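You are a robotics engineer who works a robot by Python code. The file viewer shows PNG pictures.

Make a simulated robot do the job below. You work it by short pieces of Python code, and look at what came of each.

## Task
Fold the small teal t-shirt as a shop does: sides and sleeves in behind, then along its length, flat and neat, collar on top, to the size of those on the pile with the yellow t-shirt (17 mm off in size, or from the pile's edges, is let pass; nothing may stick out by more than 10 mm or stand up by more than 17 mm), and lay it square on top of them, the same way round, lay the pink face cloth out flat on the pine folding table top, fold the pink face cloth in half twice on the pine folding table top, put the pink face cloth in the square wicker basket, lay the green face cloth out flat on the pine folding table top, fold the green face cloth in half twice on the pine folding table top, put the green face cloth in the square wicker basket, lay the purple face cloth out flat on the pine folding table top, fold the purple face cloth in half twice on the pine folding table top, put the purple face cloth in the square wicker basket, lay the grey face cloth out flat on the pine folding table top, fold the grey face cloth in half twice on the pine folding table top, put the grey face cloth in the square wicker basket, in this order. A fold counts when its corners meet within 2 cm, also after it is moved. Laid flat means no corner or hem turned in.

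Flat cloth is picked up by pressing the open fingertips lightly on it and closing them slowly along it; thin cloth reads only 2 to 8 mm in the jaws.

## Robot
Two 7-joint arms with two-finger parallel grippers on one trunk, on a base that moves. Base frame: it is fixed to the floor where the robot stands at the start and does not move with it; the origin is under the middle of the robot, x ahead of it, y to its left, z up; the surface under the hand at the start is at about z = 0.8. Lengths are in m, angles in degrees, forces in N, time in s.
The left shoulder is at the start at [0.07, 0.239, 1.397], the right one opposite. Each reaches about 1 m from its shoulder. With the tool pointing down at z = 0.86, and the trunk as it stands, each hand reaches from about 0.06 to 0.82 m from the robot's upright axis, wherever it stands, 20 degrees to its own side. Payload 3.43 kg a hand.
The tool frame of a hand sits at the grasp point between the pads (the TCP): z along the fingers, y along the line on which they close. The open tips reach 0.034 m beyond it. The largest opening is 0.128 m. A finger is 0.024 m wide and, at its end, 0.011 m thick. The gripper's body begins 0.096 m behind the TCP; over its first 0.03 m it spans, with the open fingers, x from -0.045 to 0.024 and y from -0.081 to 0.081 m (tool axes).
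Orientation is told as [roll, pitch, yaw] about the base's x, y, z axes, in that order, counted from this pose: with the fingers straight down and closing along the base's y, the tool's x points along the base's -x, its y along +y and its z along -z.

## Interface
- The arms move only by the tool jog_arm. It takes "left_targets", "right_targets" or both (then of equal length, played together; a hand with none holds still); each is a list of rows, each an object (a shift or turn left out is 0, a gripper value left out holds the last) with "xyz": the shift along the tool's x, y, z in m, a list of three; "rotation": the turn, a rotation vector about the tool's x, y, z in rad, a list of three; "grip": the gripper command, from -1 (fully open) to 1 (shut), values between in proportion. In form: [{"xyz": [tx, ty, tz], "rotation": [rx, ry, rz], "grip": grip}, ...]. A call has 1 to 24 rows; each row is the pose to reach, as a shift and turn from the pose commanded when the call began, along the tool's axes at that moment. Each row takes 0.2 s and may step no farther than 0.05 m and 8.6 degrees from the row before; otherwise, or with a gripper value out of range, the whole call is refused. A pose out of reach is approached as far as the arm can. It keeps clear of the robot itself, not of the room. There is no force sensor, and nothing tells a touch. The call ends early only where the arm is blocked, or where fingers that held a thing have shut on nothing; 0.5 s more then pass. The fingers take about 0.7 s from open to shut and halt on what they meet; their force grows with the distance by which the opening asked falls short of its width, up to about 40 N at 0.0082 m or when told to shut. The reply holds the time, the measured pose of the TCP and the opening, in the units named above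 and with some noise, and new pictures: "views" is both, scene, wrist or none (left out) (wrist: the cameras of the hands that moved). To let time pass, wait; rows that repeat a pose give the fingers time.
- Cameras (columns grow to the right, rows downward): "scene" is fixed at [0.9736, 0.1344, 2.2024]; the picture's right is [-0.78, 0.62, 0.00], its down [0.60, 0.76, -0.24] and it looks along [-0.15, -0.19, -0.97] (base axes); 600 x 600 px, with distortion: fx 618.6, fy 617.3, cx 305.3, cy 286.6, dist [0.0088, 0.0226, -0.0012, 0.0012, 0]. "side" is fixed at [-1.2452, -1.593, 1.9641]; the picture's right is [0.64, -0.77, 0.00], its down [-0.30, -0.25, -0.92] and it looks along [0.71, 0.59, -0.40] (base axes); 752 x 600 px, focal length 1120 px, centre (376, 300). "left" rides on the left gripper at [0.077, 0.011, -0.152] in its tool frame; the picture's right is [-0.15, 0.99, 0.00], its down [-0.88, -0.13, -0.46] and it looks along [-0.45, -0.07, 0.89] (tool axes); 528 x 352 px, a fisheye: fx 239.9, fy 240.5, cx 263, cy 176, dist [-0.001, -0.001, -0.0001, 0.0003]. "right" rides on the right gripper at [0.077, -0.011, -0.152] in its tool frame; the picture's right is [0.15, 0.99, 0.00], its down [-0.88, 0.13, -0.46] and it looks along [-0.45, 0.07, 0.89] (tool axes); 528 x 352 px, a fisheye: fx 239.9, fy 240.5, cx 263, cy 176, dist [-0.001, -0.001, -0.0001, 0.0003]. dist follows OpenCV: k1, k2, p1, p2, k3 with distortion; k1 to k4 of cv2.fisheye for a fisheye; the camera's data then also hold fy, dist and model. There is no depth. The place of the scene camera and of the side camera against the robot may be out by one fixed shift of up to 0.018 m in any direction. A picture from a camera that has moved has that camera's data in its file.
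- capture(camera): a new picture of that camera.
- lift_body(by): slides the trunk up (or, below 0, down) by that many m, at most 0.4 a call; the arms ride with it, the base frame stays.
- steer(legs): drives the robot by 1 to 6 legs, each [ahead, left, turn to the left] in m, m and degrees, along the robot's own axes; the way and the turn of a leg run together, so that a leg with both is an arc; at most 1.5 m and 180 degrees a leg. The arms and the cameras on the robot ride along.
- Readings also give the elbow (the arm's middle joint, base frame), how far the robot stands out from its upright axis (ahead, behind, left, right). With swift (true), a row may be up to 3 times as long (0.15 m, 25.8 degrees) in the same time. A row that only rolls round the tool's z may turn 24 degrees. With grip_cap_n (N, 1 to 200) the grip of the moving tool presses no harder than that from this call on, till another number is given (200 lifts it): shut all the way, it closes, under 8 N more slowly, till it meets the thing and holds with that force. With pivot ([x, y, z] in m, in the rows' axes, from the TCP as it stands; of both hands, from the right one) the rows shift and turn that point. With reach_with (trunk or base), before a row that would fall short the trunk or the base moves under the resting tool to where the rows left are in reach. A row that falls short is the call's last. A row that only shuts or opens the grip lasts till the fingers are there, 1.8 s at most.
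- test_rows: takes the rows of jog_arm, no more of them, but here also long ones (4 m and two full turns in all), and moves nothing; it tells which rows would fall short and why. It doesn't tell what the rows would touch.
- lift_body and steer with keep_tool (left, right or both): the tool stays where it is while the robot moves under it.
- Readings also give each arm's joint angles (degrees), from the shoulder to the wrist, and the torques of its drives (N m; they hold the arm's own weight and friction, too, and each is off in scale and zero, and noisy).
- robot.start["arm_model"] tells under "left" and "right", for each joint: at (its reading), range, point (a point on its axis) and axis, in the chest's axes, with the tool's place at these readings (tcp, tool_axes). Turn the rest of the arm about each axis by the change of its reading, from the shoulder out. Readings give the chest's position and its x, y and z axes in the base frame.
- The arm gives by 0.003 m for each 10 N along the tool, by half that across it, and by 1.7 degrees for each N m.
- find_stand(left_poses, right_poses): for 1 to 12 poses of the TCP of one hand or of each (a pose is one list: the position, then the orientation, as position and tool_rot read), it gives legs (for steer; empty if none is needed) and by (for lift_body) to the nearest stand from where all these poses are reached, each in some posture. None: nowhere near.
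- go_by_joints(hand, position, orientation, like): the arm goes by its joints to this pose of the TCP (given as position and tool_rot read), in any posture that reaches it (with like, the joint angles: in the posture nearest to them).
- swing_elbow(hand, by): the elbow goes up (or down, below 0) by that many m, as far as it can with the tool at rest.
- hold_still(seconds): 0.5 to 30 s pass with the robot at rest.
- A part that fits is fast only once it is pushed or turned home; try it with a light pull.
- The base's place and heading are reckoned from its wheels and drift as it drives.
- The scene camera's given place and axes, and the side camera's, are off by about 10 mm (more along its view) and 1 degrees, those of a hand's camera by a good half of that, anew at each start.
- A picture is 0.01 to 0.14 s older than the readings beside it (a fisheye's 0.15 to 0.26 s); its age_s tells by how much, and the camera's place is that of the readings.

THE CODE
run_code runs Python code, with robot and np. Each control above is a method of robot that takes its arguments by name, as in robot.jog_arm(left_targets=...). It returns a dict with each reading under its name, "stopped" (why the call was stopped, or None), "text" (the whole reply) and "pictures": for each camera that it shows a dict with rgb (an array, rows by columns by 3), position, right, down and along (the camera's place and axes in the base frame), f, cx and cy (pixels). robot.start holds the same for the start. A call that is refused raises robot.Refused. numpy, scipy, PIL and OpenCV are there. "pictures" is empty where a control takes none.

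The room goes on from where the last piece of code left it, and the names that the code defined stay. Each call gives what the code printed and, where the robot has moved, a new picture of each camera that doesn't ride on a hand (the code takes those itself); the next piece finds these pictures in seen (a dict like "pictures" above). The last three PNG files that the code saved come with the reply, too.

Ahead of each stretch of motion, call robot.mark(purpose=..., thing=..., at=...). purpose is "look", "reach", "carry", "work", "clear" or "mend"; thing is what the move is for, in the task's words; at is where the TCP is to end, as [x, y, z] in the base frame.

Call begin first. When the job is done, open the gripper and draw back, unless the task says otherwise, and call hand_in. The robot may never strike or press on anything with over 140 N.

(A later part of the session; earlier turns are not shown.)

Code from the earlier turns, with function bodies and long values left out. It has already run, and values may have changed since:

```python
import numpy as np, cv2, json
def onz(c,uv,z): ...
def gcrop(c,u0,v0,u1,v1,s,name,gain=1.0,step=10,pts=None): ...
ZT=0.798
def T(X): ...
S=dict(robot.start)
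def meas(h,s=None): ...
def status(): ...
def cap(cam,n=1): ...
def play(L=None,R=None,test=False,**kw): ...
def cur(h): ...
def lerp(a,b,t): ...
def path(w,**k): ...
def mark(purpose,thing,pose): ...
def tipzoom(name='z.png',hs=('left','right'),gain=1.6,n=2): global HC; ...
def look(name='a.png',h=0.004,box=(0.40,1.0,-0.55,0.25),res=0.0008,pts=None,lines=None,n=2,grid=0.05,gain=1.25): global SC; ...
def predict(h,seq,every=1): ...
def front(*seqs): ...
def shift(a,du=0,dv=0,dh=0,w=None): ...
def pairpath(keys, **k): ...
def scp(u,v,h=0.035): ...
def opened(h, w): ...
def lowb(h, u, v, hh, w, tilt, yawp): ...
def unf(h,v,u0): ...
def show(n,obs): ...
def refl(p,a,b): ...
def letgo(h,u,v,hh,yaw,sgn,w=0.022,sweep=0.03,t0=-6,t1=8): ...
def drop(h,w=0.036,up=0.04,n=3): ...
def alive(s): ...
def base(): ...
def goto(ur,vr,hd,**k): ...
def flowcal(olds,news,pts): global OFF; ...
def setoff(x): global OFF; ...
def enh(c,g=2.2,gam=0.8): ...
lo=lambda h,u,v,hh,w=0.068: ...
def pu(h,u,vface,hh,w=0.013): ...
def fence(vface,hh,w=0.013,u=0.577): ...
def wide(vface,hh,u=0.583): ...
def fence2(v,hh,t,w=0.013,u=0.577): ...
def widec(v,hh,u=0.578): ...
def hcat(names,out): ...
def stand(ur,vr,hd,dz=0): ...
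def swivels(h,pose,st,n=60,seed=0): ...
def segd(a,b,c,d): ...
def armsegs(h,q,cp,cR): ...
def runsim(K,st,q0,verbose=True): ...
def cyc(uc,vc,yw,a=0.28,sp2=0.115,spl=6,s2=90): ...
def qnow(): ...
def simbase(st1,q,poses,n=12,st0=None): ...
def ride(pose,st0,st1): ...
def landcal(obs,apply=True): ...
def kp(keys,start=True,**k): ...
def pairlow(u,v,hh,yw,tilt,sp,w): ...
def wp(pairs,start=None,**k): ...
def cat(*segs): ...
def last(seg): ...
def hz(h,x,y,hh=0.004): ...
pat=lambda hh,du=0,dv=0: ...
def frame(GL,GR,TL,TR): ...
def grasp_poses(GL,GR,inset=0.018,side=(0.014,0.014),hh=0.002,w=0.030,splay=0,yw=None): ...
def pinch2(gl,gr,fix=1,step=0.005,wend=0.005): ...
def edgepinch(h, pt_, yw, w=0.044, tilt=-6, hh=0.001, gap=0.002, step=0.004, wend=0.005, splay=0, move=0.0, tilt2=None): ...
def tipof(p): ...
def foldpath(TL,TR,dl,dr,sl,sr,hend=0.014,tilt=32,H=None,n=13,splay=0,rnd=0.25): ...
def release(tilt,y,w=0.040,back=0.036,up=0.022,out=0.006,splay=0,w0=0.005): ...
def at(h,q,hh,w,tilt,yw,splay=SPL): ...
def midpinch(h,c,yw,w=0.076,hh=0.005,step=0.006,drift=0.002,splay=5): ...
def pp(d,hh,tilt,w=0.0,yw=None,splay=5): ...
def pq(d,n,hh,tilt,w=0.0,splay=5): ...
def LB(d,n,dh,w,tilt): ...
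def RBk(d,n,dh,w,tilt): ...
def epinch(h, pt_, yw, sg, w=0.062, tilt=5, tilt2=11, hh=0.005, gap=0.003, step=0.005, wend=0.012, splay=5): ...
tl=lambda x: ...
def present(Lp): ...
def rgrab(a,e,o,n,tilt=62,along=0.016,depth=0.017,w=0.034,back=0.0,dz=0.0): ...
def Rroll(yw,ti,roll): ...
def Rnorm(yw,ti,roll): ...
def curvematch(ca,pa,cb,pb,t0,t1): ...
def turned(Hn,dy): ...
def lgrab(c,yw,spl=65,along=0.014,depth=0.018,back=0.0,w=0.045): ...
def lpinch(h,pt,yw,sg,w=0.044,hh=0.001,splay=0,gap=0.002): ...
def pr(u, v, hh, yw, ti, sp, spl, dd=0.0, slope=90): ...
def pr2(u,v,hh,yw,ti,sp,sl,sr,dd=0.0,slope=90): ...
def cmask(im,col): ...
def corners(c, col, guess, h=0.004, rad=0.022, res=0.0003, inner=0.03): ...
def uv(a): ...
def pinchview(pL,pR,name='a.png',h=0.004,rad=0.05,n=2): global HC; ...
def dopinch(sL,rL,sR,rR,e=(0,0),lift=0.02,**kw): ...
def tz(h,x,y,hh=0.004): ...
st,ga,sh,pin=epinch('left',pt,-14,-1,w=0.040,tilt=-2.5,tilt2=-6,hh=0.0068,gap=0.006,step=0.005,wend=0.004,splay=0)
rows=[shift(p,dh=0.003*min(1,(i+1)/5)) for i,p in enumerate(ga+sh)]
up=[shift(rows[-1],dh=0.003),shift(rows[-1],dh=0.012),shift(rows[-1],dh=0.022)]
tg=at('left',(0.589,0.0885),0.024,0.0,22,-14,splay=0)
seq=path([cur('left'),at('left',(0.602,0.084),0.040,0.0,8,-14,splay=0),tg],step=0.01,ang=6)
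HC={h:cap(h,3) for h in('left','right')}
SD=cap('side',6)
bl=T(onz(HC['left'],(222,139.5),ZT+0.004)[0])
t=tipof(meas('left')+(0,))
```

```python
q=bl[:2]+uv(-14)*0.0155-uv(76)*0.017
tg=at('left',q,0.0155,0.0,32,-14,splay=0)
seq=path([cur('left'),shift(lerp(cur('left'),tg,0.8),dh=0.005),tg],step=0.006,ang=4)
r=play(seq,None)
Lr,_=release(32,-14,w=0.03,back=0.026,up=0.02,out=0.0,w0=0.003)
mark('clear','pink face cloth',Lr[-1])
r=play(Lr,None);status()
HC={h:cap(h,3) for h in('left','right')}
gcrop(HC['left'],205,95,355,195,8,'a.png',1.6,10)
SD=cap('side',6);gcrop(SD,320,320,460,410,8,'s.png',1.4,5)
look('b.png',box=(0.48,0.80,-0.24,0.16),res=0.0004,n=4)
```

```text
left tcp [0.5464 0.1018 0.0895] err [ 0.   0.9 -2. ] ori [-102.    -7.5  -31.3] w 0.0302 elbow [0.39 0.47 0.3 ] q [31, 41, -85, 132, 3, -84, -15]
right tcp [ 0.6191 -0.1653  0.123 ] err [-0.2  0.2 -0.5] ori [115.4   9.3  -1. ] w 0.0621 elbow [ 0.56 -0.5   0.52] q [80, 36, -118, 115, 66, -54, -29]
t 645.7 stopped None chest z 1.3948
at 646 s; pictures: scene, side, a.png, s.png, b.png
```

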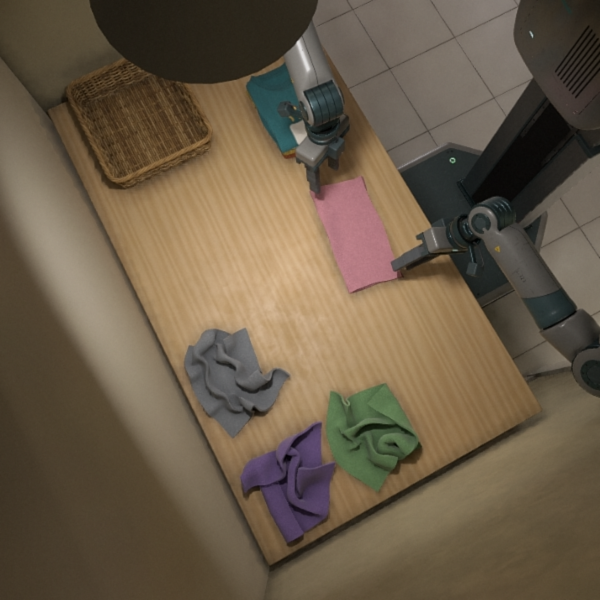

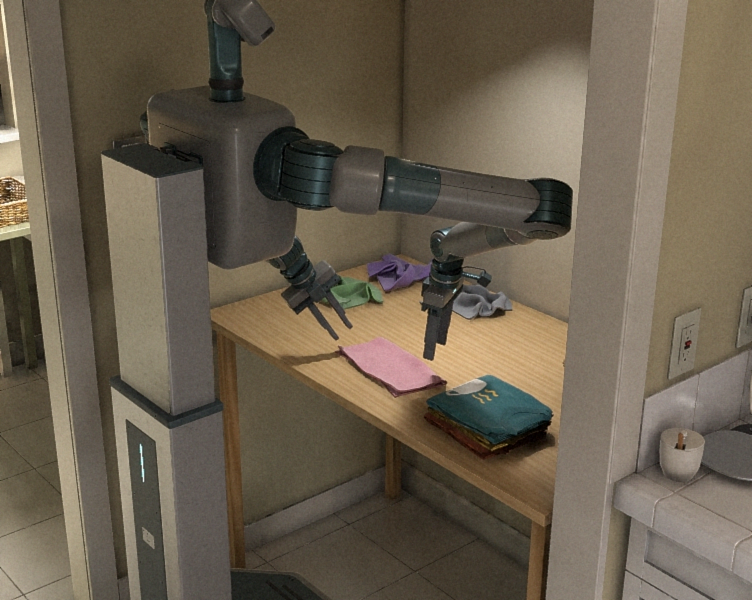

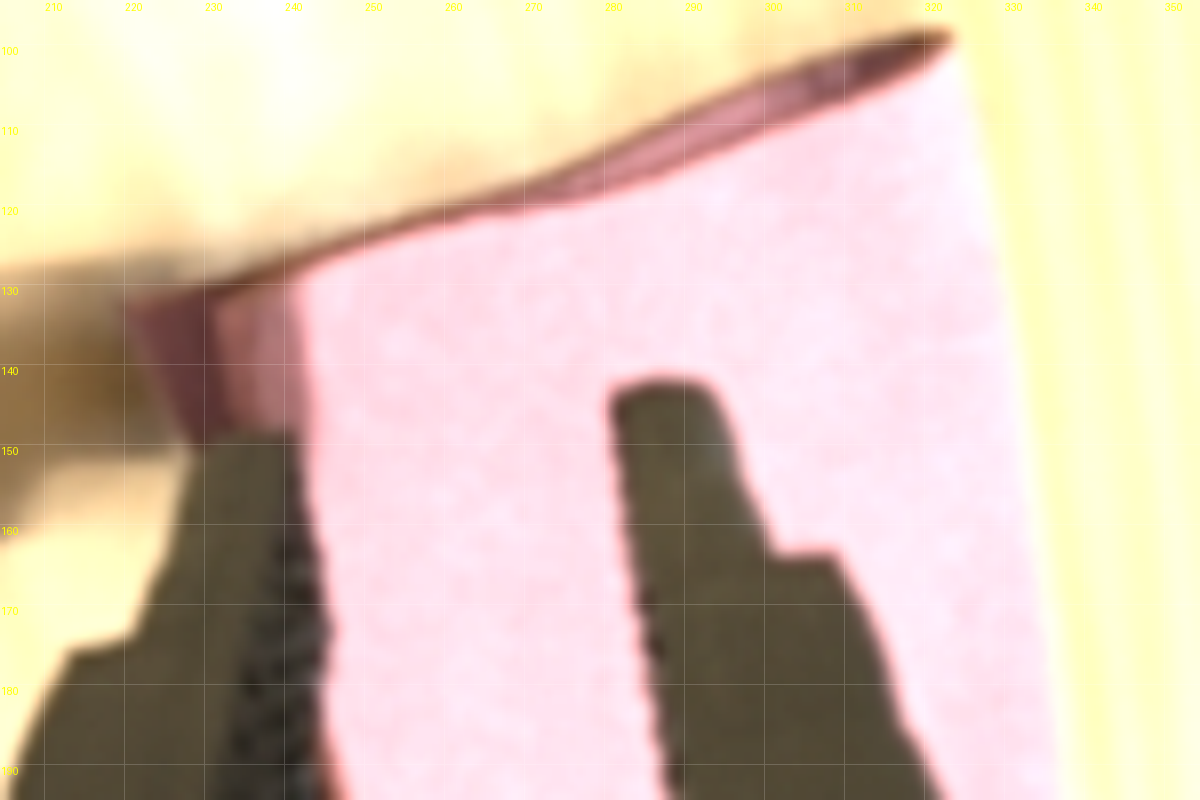

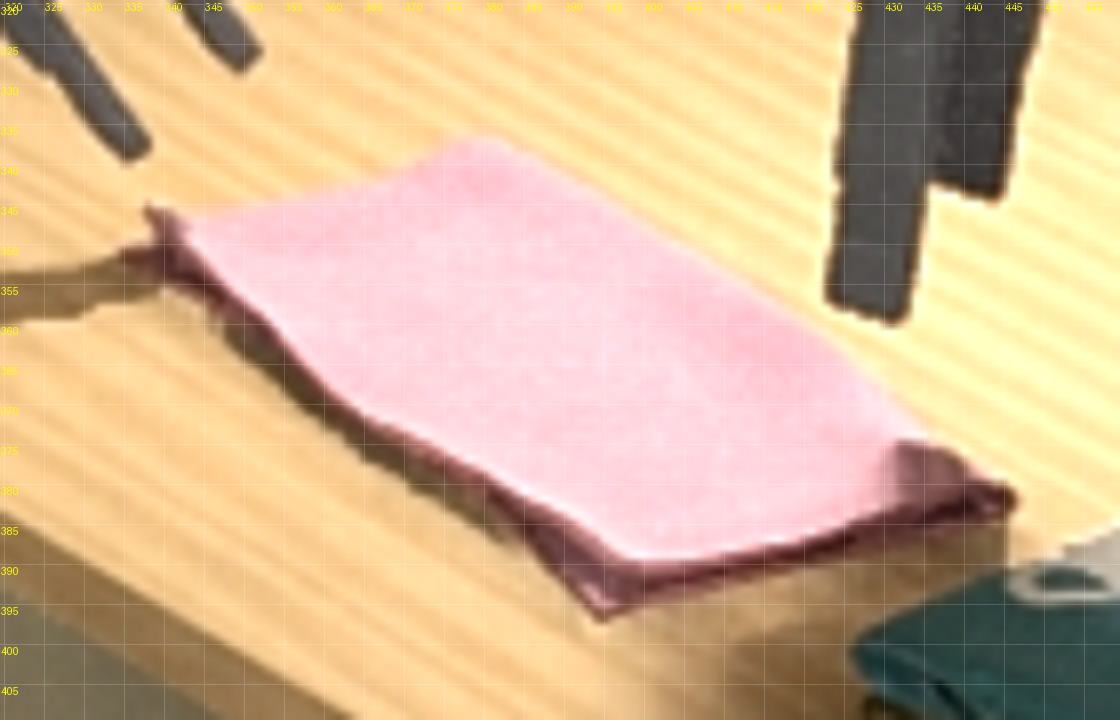

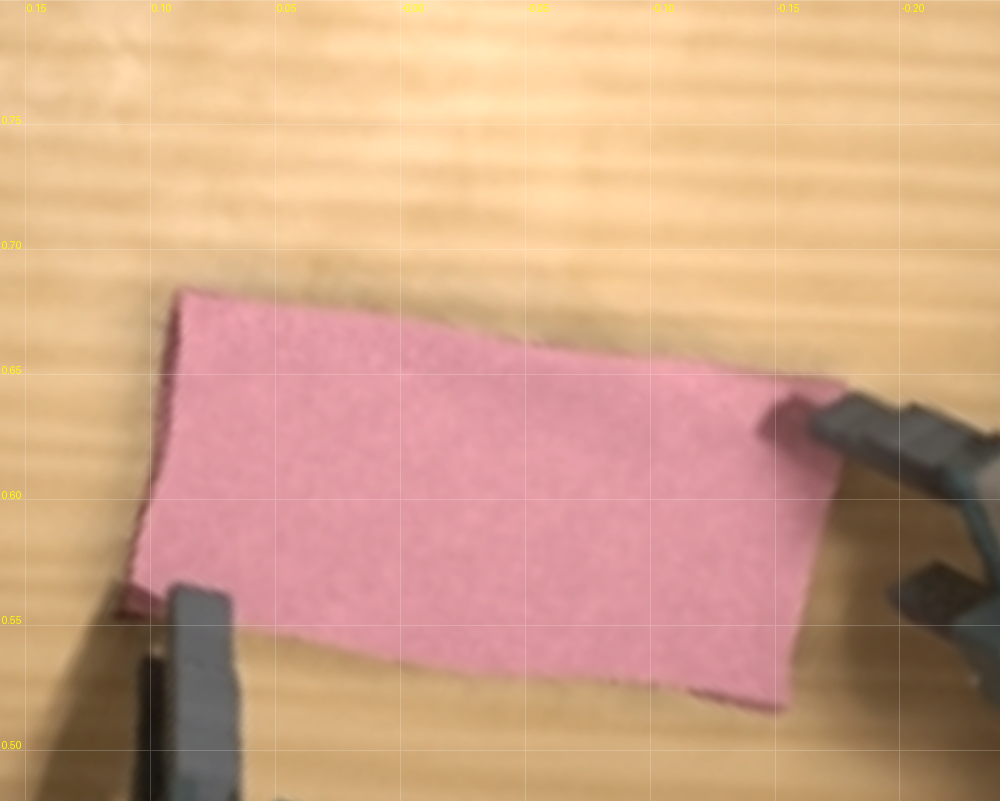

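```python
L_=HC['left']
bl=show('low left',[(L_,(221,132.5)),(SD,(335,351.5))]);tl_=show('top left',[(L_,(231.5,132.5)),(SD,(338,345.5))]);print('gap',(tl_-bl).round(4))
print('fold left',T(onz(L_,(323.5,99.5),ZT+0.012)[0]).round(4))
for px in[(241,128),(260,120),(280,113),(300,104.5),(315,99.5)]: print(T(onz(L_,px,ZT+0.004)[0]).round(4))
HC['right']=cap('right',3);gcrop(HC['right'],170,70,370,200,6,'b.png',1.2,10)
y2=78;A=np.array([0.5555,0.1145]);Bf=np.array([0.684,0.089])
pl=A+uv(y2-90)*0.017;pr_=A+uv(y2-90)*0.115
sL,gL,hL,pinL=epinch('left',pl,y2,1);sR,gR,hR,pinR=epinch('right',pr_,y2,1)
tgL=at('left',(0.54,-0.105),0.03,0,30,y2,splay=5);tgR=at('right',(0.636,-0.126),0.03,0,30,y2,splay=5)
runsim([('now',(cur('left'),cur('right'))),('hov',(shift(sL,dh=0.04),shift(sR,dh=0.04))),('pin',(sL,sR)),('shut',(hL[-1],hR[-1])),('end',(tgL,tgR))],base(),qnow())
```

```text
low left [0.5551 0.1147 0.0031] [0.0013 0.0013]
top left [0.5618 0.1134 0.0169] [0. 0.]
gap [ 0.0067 -0.0013  0.0138]
fold left [0.6854 0.0884 0.012 ]
[0.5769 0.1072 0.004 ]
[0.5998 0.1037 0.004 ]
[0.6256 0.0986 0.004 ]
[0.655  0.0949 0.004 ]
[0.6791 0.0905 0.004 ]
now    | l el [0.39 0.47 0.3 ] q [32, 40, -85, 131, 4, -83, -16]  | r el [ 0.56 -0.49  0.52] q [80, 36, -119, 114, 66, -53, -30]  gap 0.248
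hov    | l el [0.35 0.37 0.22] q [17, 24, -46, 117, 32, -102, 43]  | r el [ 0.61 -0.2   0.48] q [76, -5, -119, 71, 90, -65, -89]  gap 0.037
pin    | l el [0.33 0.37 0.22] q [16, 24, -48, 112, 29, -96, 41]  | r el [ 0.6  -0.19  0.45] q [72, -6, -120, 66, 89, -63, -92]  gap 0.037
shut   | l el [0.33 0.36 0.22] q [14, 24, -46, 112, 33, -93, 40]  | r el [ 0.6  -0.18  0.46] q [72, -7, -122, 65, 91, -68, -92]  gap 0.037
end    | l el [0.5  0.1  0.31] q [46, -11, -98, 81, 39, -115, 81]  | r el [ 0.54 -0.51  0.48] q [73, 38, -122, 101, 79, -24, -106]  gap 0.037
at 646 s; pictures: b.png
```

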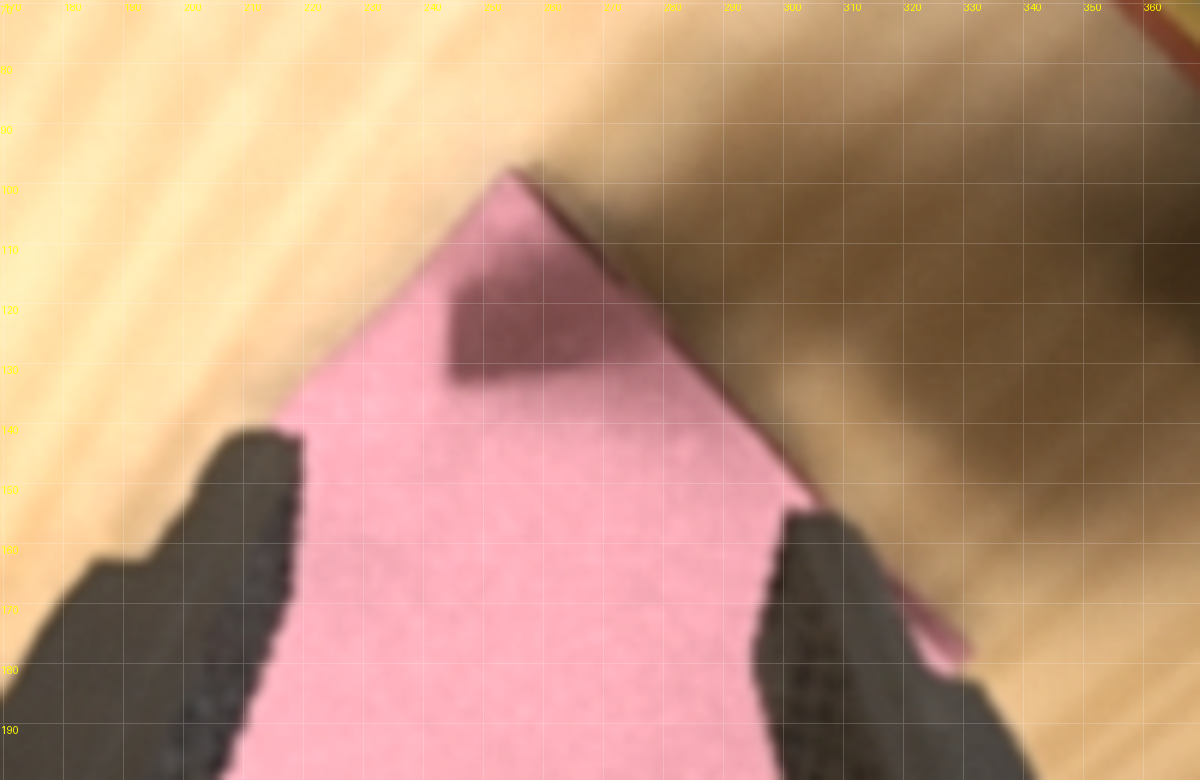

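```python
A=np.array([0.5555,0.1145])
pl=np.array([0.5745,0.1085]);pr_=np.array([0.668,0.0925]);y2=80
sL,gL,hL,pinL=epinch('left',pl,y2,1);sR,gR,hR,pinR=epinch('right',pr_,y2,1)
hv=(shift(sL,dh=0.035),shift(sR,dh=0.035))
mid=(shift(lerp(cur('left'),hv[0],0.5),dh=0.012,dv=-0.015,du=0.005),shift(lerp(cur('right'),hv[1],0.45),du=0.04,dh=0.005))
L,R=wp([mid,hv],step=0.04,ang=8)
n=len(L);print(n);predict('left',L+[sL]);predict('right',R+[sR])
runsim([(str(i),(L[i],R[i])) for i in list(range(0,n,3))+[n-1]],base(),qnow())
r=play(L+[sL],R+[sR],test=True)
```

```text
14
left elbow v range 0.36 0.46 h min 0.21 end [0.33 0.36 0.21] q [15, 23, -46, 112, 28, -98, 42] res 0.0002
right elbow v range -0.48 -0.19 h min 0.45 end [ 0.6  -0.19  0.45] q [72, -6, -120, 66, 89, -63, -94] res 0.0
0      | l el [0.39 0.46 0.3 ] q [31, 39, -84, 130, 5, -85, -13]  | r el [ 0.57 -0.48  0.52] q [80, 35, -119, 112, 68, -53, -32]  gap 0.237
3      | l el [0.39 0.43 0.28] q [28, 34, -75, 128, 12, -93, 1]  | r el [ 0.6  -0.42  0.52] q [81, 25, -119, 103, 76, -54, -46]  gap 0.180
6      | l el [0.38 0.4  0.25] q [25, 29, -66, 124, 19, -99, 15]  | r el [ 0.62 -0.36  0.51] q [80, 16, -118, 93, 83, -57, -61]  gap 0.129
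9      | l el [0.37 0.38 0.24] q [21, 26, -56, 121, 24, -102, 29]  | r el [ 0.62 -0.28  0.5 ] q [78, 7, -118, 83, 87, -60, -75]  gap 0.080
12     | l el [0.35 0.36 0.22] q [17, 23, -46, 117, 29, -103, 41]  | r el [ 0.61 -0.21  0.48] q [75, -3, -118, 72, 89, -64, -89]  gap 0.039
13     | l el [0.34 0.36 0.22] q [16, 23, -45, 116, 30, -103, 43]  | r el [ 0.61 -0.2   0.48] q [75, -5, -118, 70, 90, -65, -92]  gap 0.033
test 15 rows: every row is in reach
at 646 s; pictures: scene, side
```

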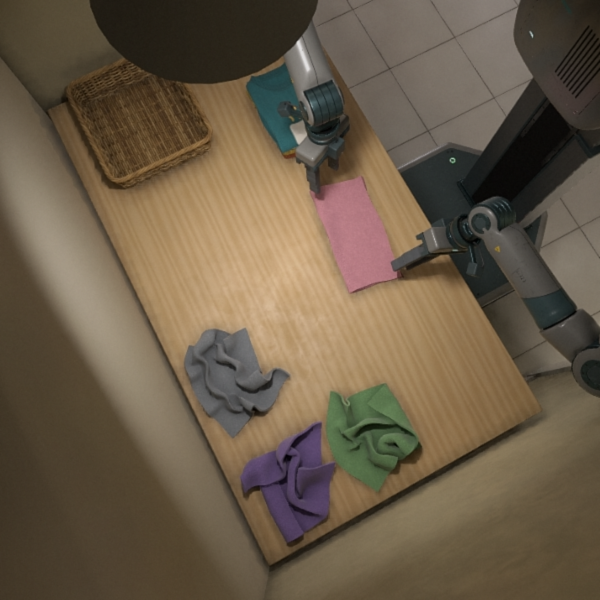

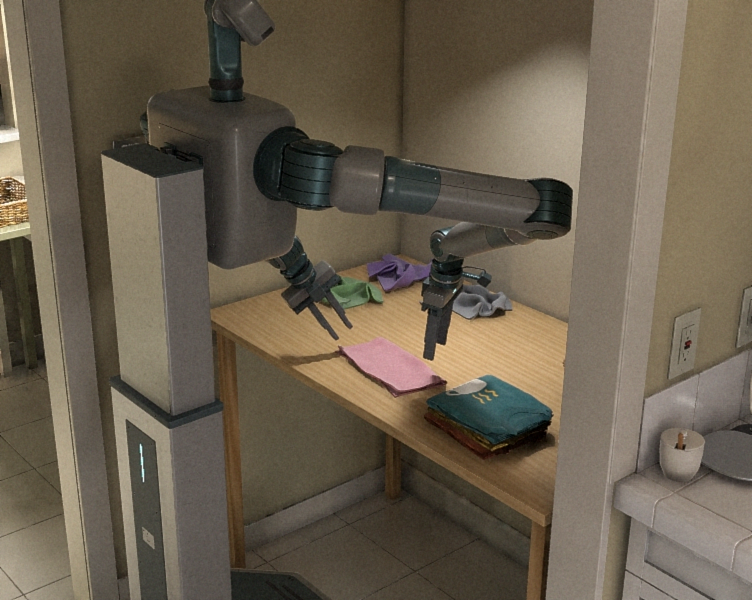

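```python
mark('reach','pink face cloth',sL)
r=play(L,R);status()
pinchview([A,pl,pinL],[Bf,pr_,pinR],h=0.006,rad=0.06)
```

```text
left tcp [0.5673 0.0853 0.0703] err [ 0.   1.1 -0.7] ori [-9.6 -6.1 -4.2] w 0.0623 elbow [0.34 0.36 0.22] q [16, 23, -45, 118, 29, -103, 44]
right tcp [0.667  0.0674 0.0703] err [ 0.5  0.2 -0.7] ori [169.6  -4.1   5.8] w 0.0621 elbow [ 0.61 -0.2   0.47] q [75, -5, -118, 72, 88, -66, -90]
t 649.8 stopped None chest z 1.3957
at 650 s; pictures: scene, side, a.png
```

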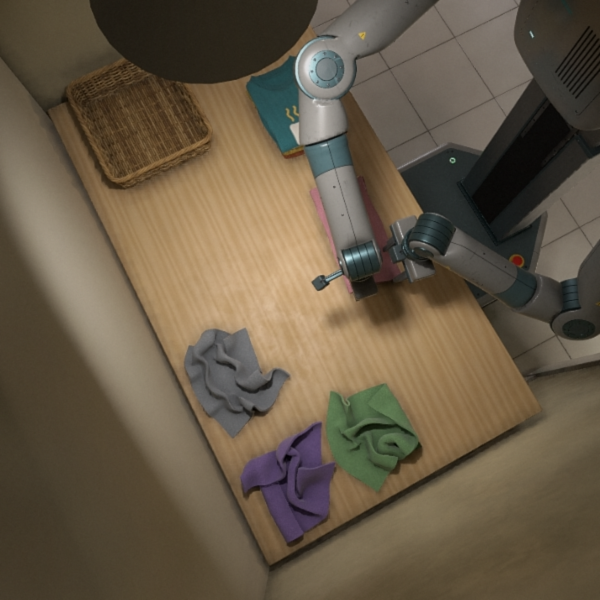

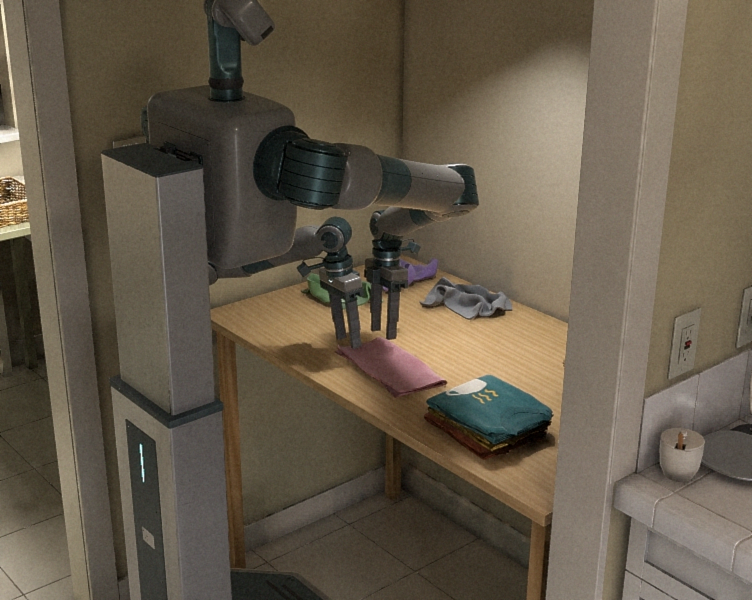

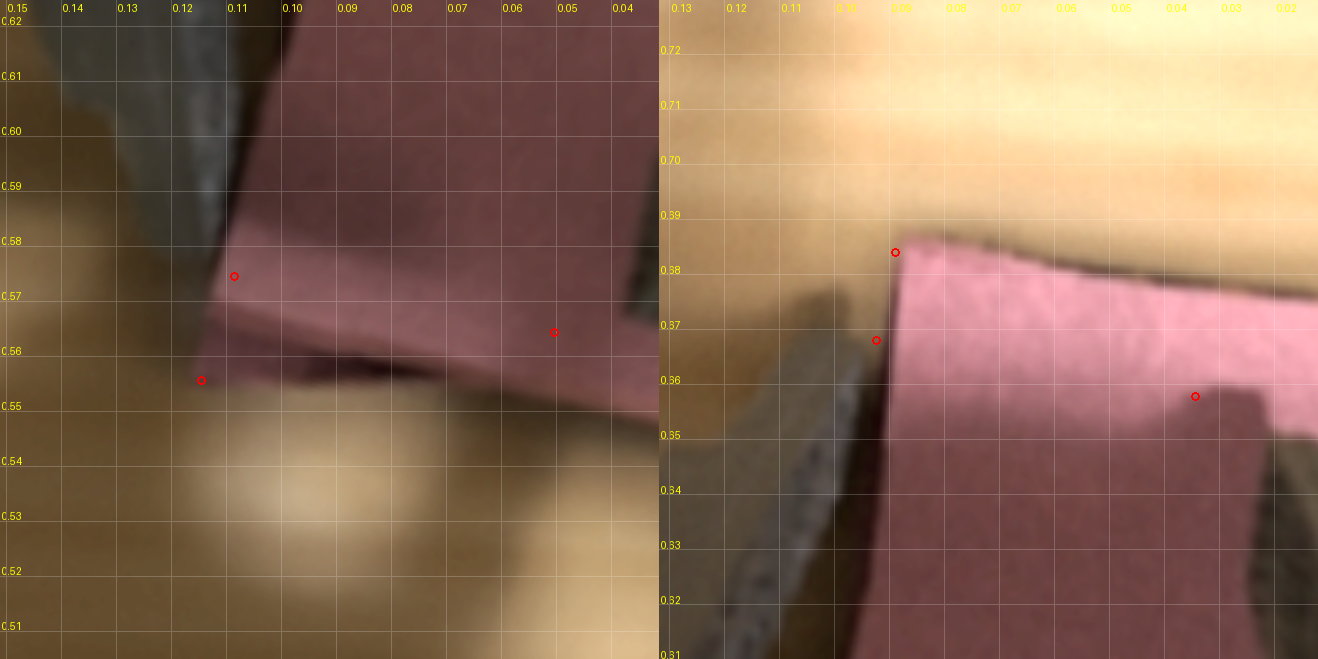

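```python
pl=np.array([0.578,0.1105]);pr_=np.array([0.670,0.0905])
sL,gL,hL,pinL=epinch('left',pl,y2,1);sR,gR,hR,pinR=epinch('right',pr_,y2,1)
dn=[path([cur(h),shift(s_,dh=0.012),s_],step=0.013) for h,s_ in(('left',sL),('right',sR))];dn=front(*dn)
mark('reach','pink face cloth',hL[-1])
r=play(dn[0]+gL,dn[1]+gR,grip_cap_n=8);print(S['left_width'],S['right_width'],r['stopped'])
if not r['stopped']:
    r=play(hL+[shift(hL[-1],dh=0.001)]*2,hR+[shift(hR[-1],dh=0.001)]*2,grip_cap_n=8)
status();tipzoom('z.png',gain=1.8)
SD=cap('side',4);gcrop(SD,320,310,460,410,8,'s.png',1.4,5)
```

```text
0.0383 0.0374 None
left tcp [0.5673 0.0661 0.0396] err [0.3 1.  1.5] ori [ -9.2 -11.7  -3.1] w 0.0183 elbow [0.33 0.36 0.21] q [14, 22, -44, 113, 32, -95, 41]
right tcp [0.6647 0.0446 0.0398] err [-0.2  0.5  1.7] ori [168.9 -10.    6.8] w 0.0159 elbow [ 0.6  -0.19  0.45] q [72, -7, -120, 66, 89, -69, -92]
t 654.8 stopped None chest z 1.395
at 655 s; pictures: scene, side, z.png, s.png
```

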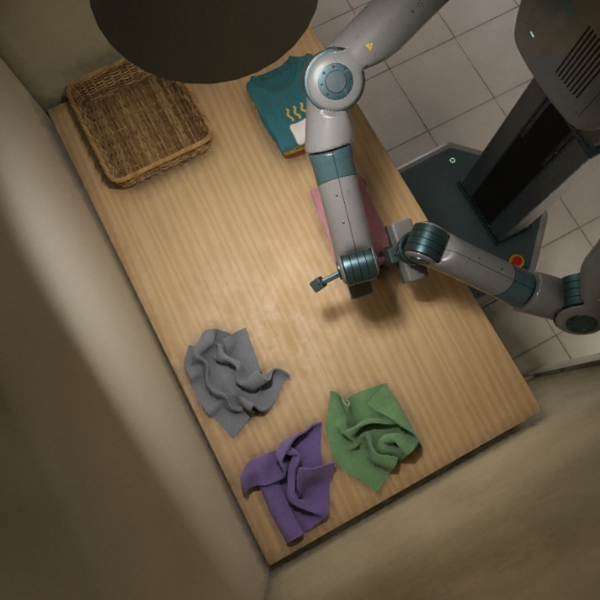

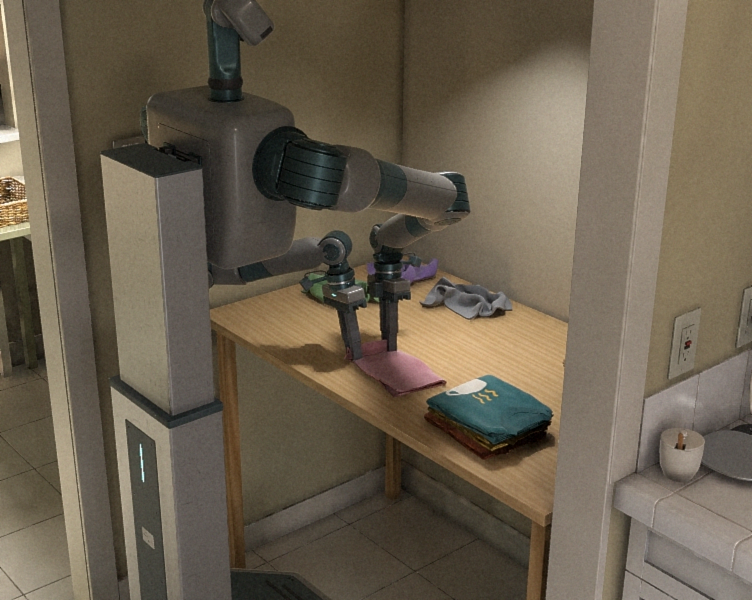

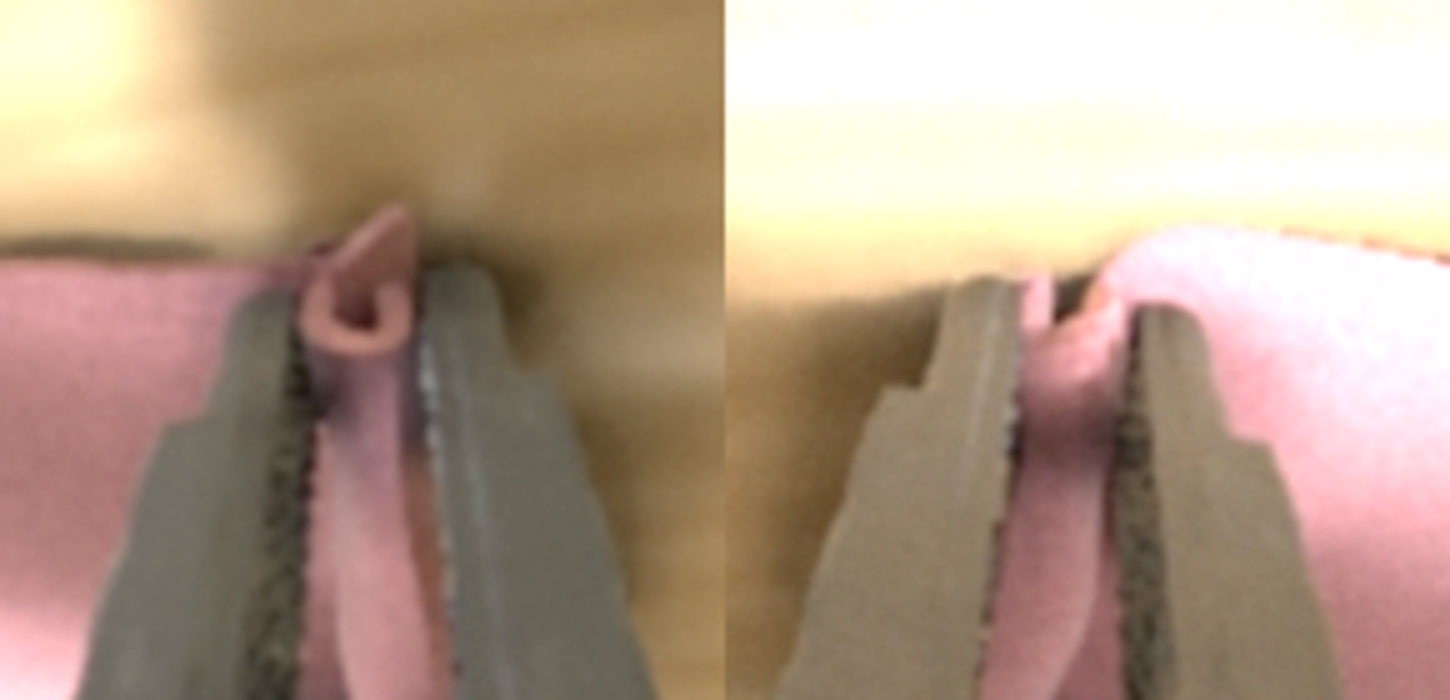

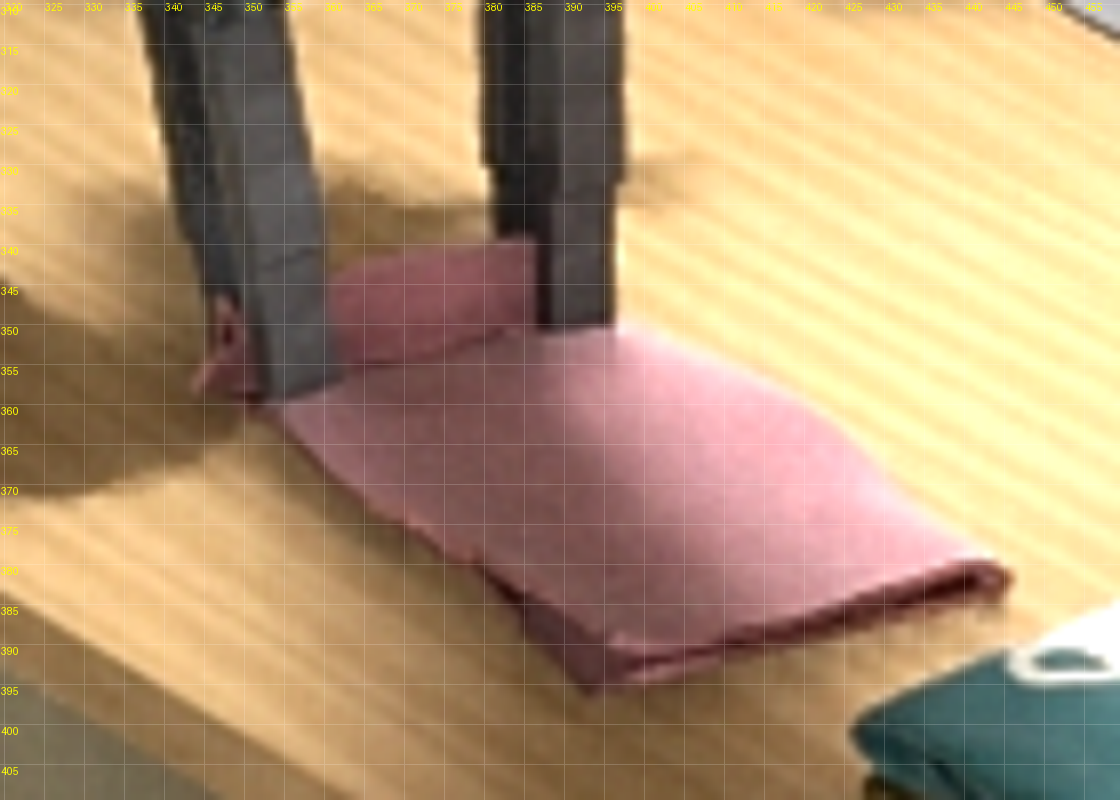

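```python
HC={h:cap(h,6) for h in('left','right')}
gcrop(HC['left'],230,120,295,180,16,'a.png',2.6,5)
gcrop(HC['right'],230,120,295,180,16,'b.png',1.6,5)
SD=cap('side',10);gcrop(SD,333,335,368,370,26,'s.png',2.0,5)
```

```text
at 655 s; pictures: a.png, b.png, s.png
```

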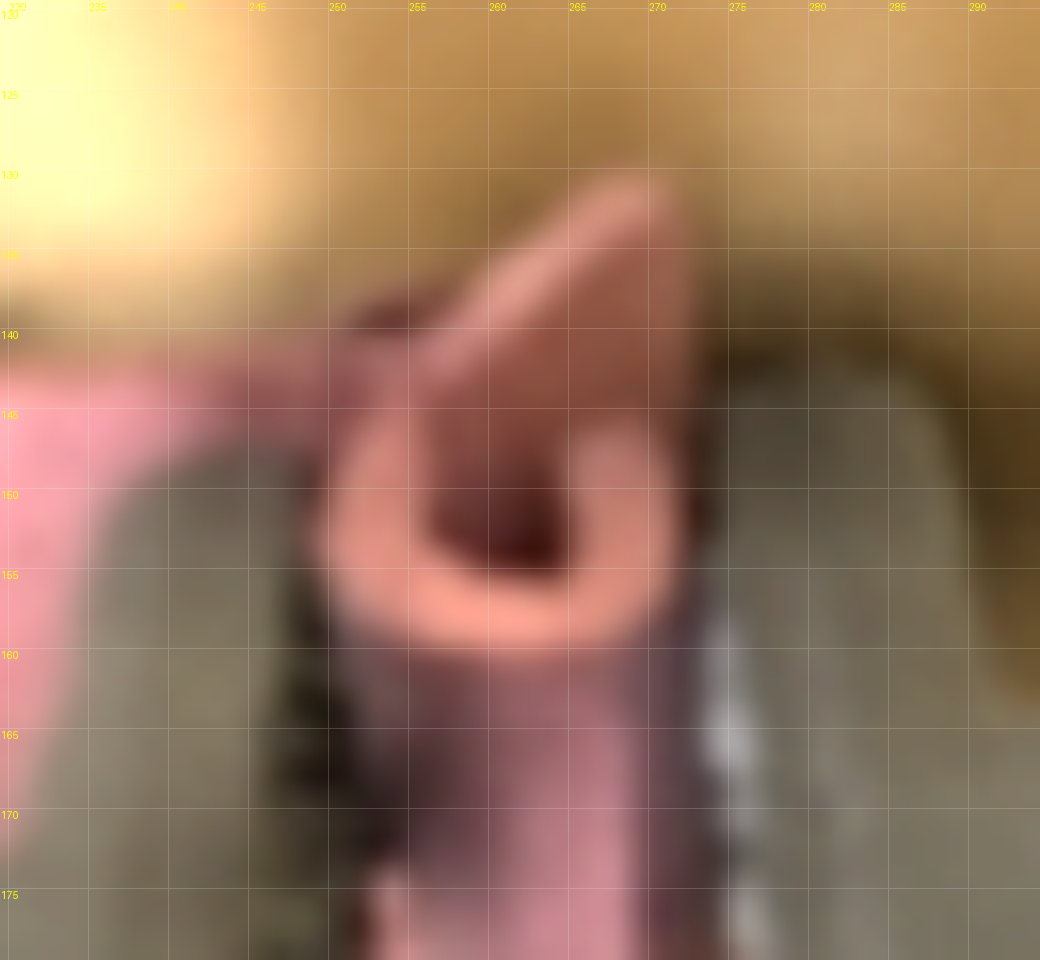

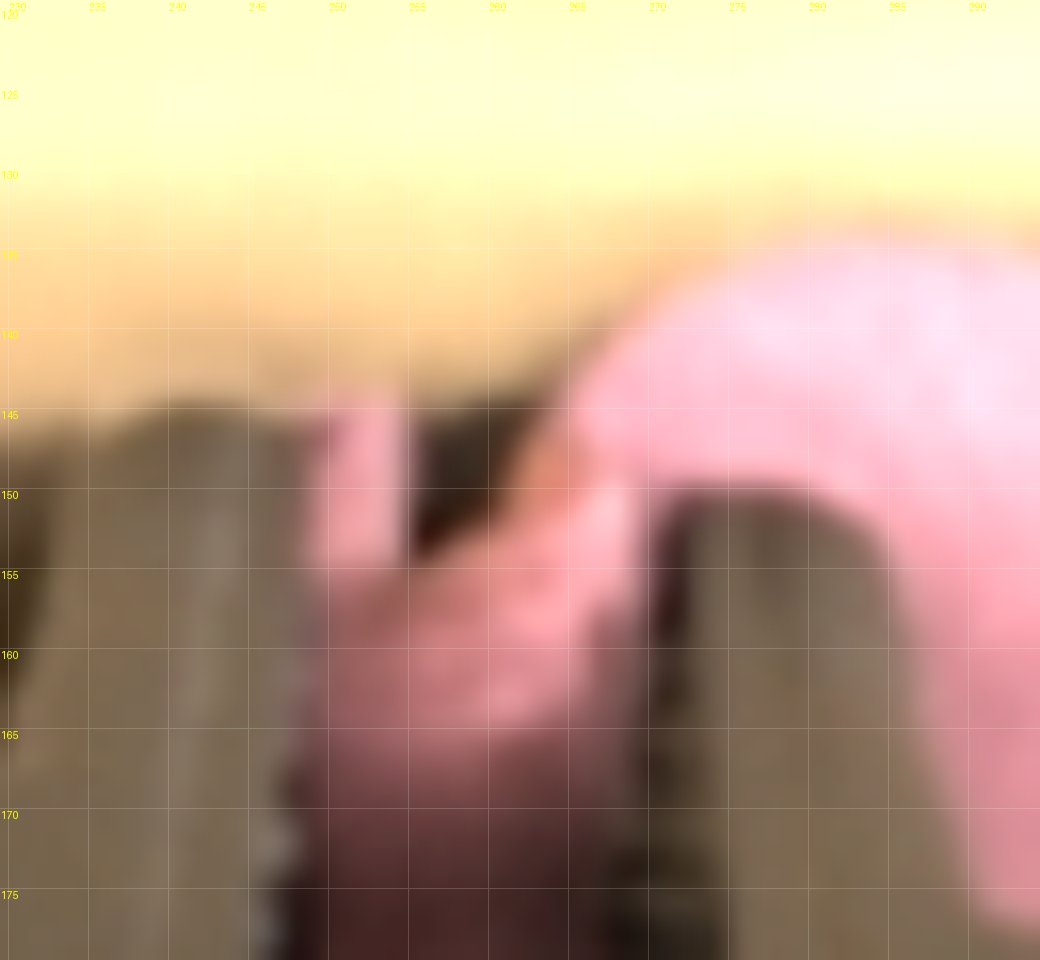

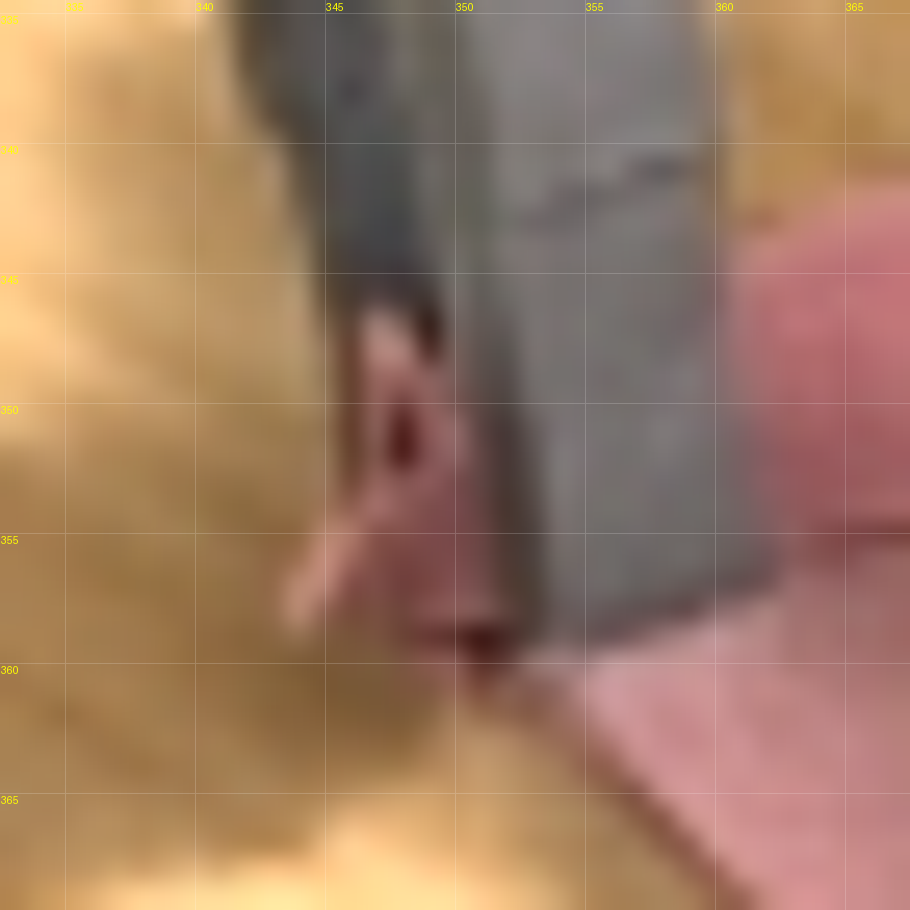

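```python
e=-uv(y2)
def liftrows(p): return [shift(p,dh=0.002),shift(p,dh=0.003),shift(p,dh=0.004),shift(p,e[0]*0.003,e[1]*0.003,0.011),shift(p,e[0]*0.010,e[1]*0.010,0.024)]
mark('work','pink face cloth',tgL)
r=play(liftrows(cur('left')),liftrows(cur('right')),grip_cap_n=9);status()
HC={h:cap(h,4) for h in('left','right')}
gcrop(HC['left'],215,110,305,180,12,'a.png',2.0,5)
gcrop(HC['right'],215,110,305,180,12,'b.png',1.4,5)
SD=cap('side',6);gcrop(SD,330,315,450,405,9,'s.png',1.6,5)
```

```text
left tcp [0.5652 0.0565 0.0615] err [ 0.   1.3 -0.6] ori [ -9.1 -12.   -3.3] w 0.0096 elbow [0.33 0.35 0.21] q [14, 22, -44, 116, 32, -98, 43]
right tcp [0.6624 0.0348 0.0615] err [-0.7  0.6 -0.6] ori [169.  -10.1   6.9] w 0.0125 elbow [ 0.61 -0.2   0.47] q [75, -5, -120, 72, 89, -69, -90]
t 656.5 stopped None chest z 1.3952
at 657 s; pictures: scene, side, a.png, b.png, s.png
```

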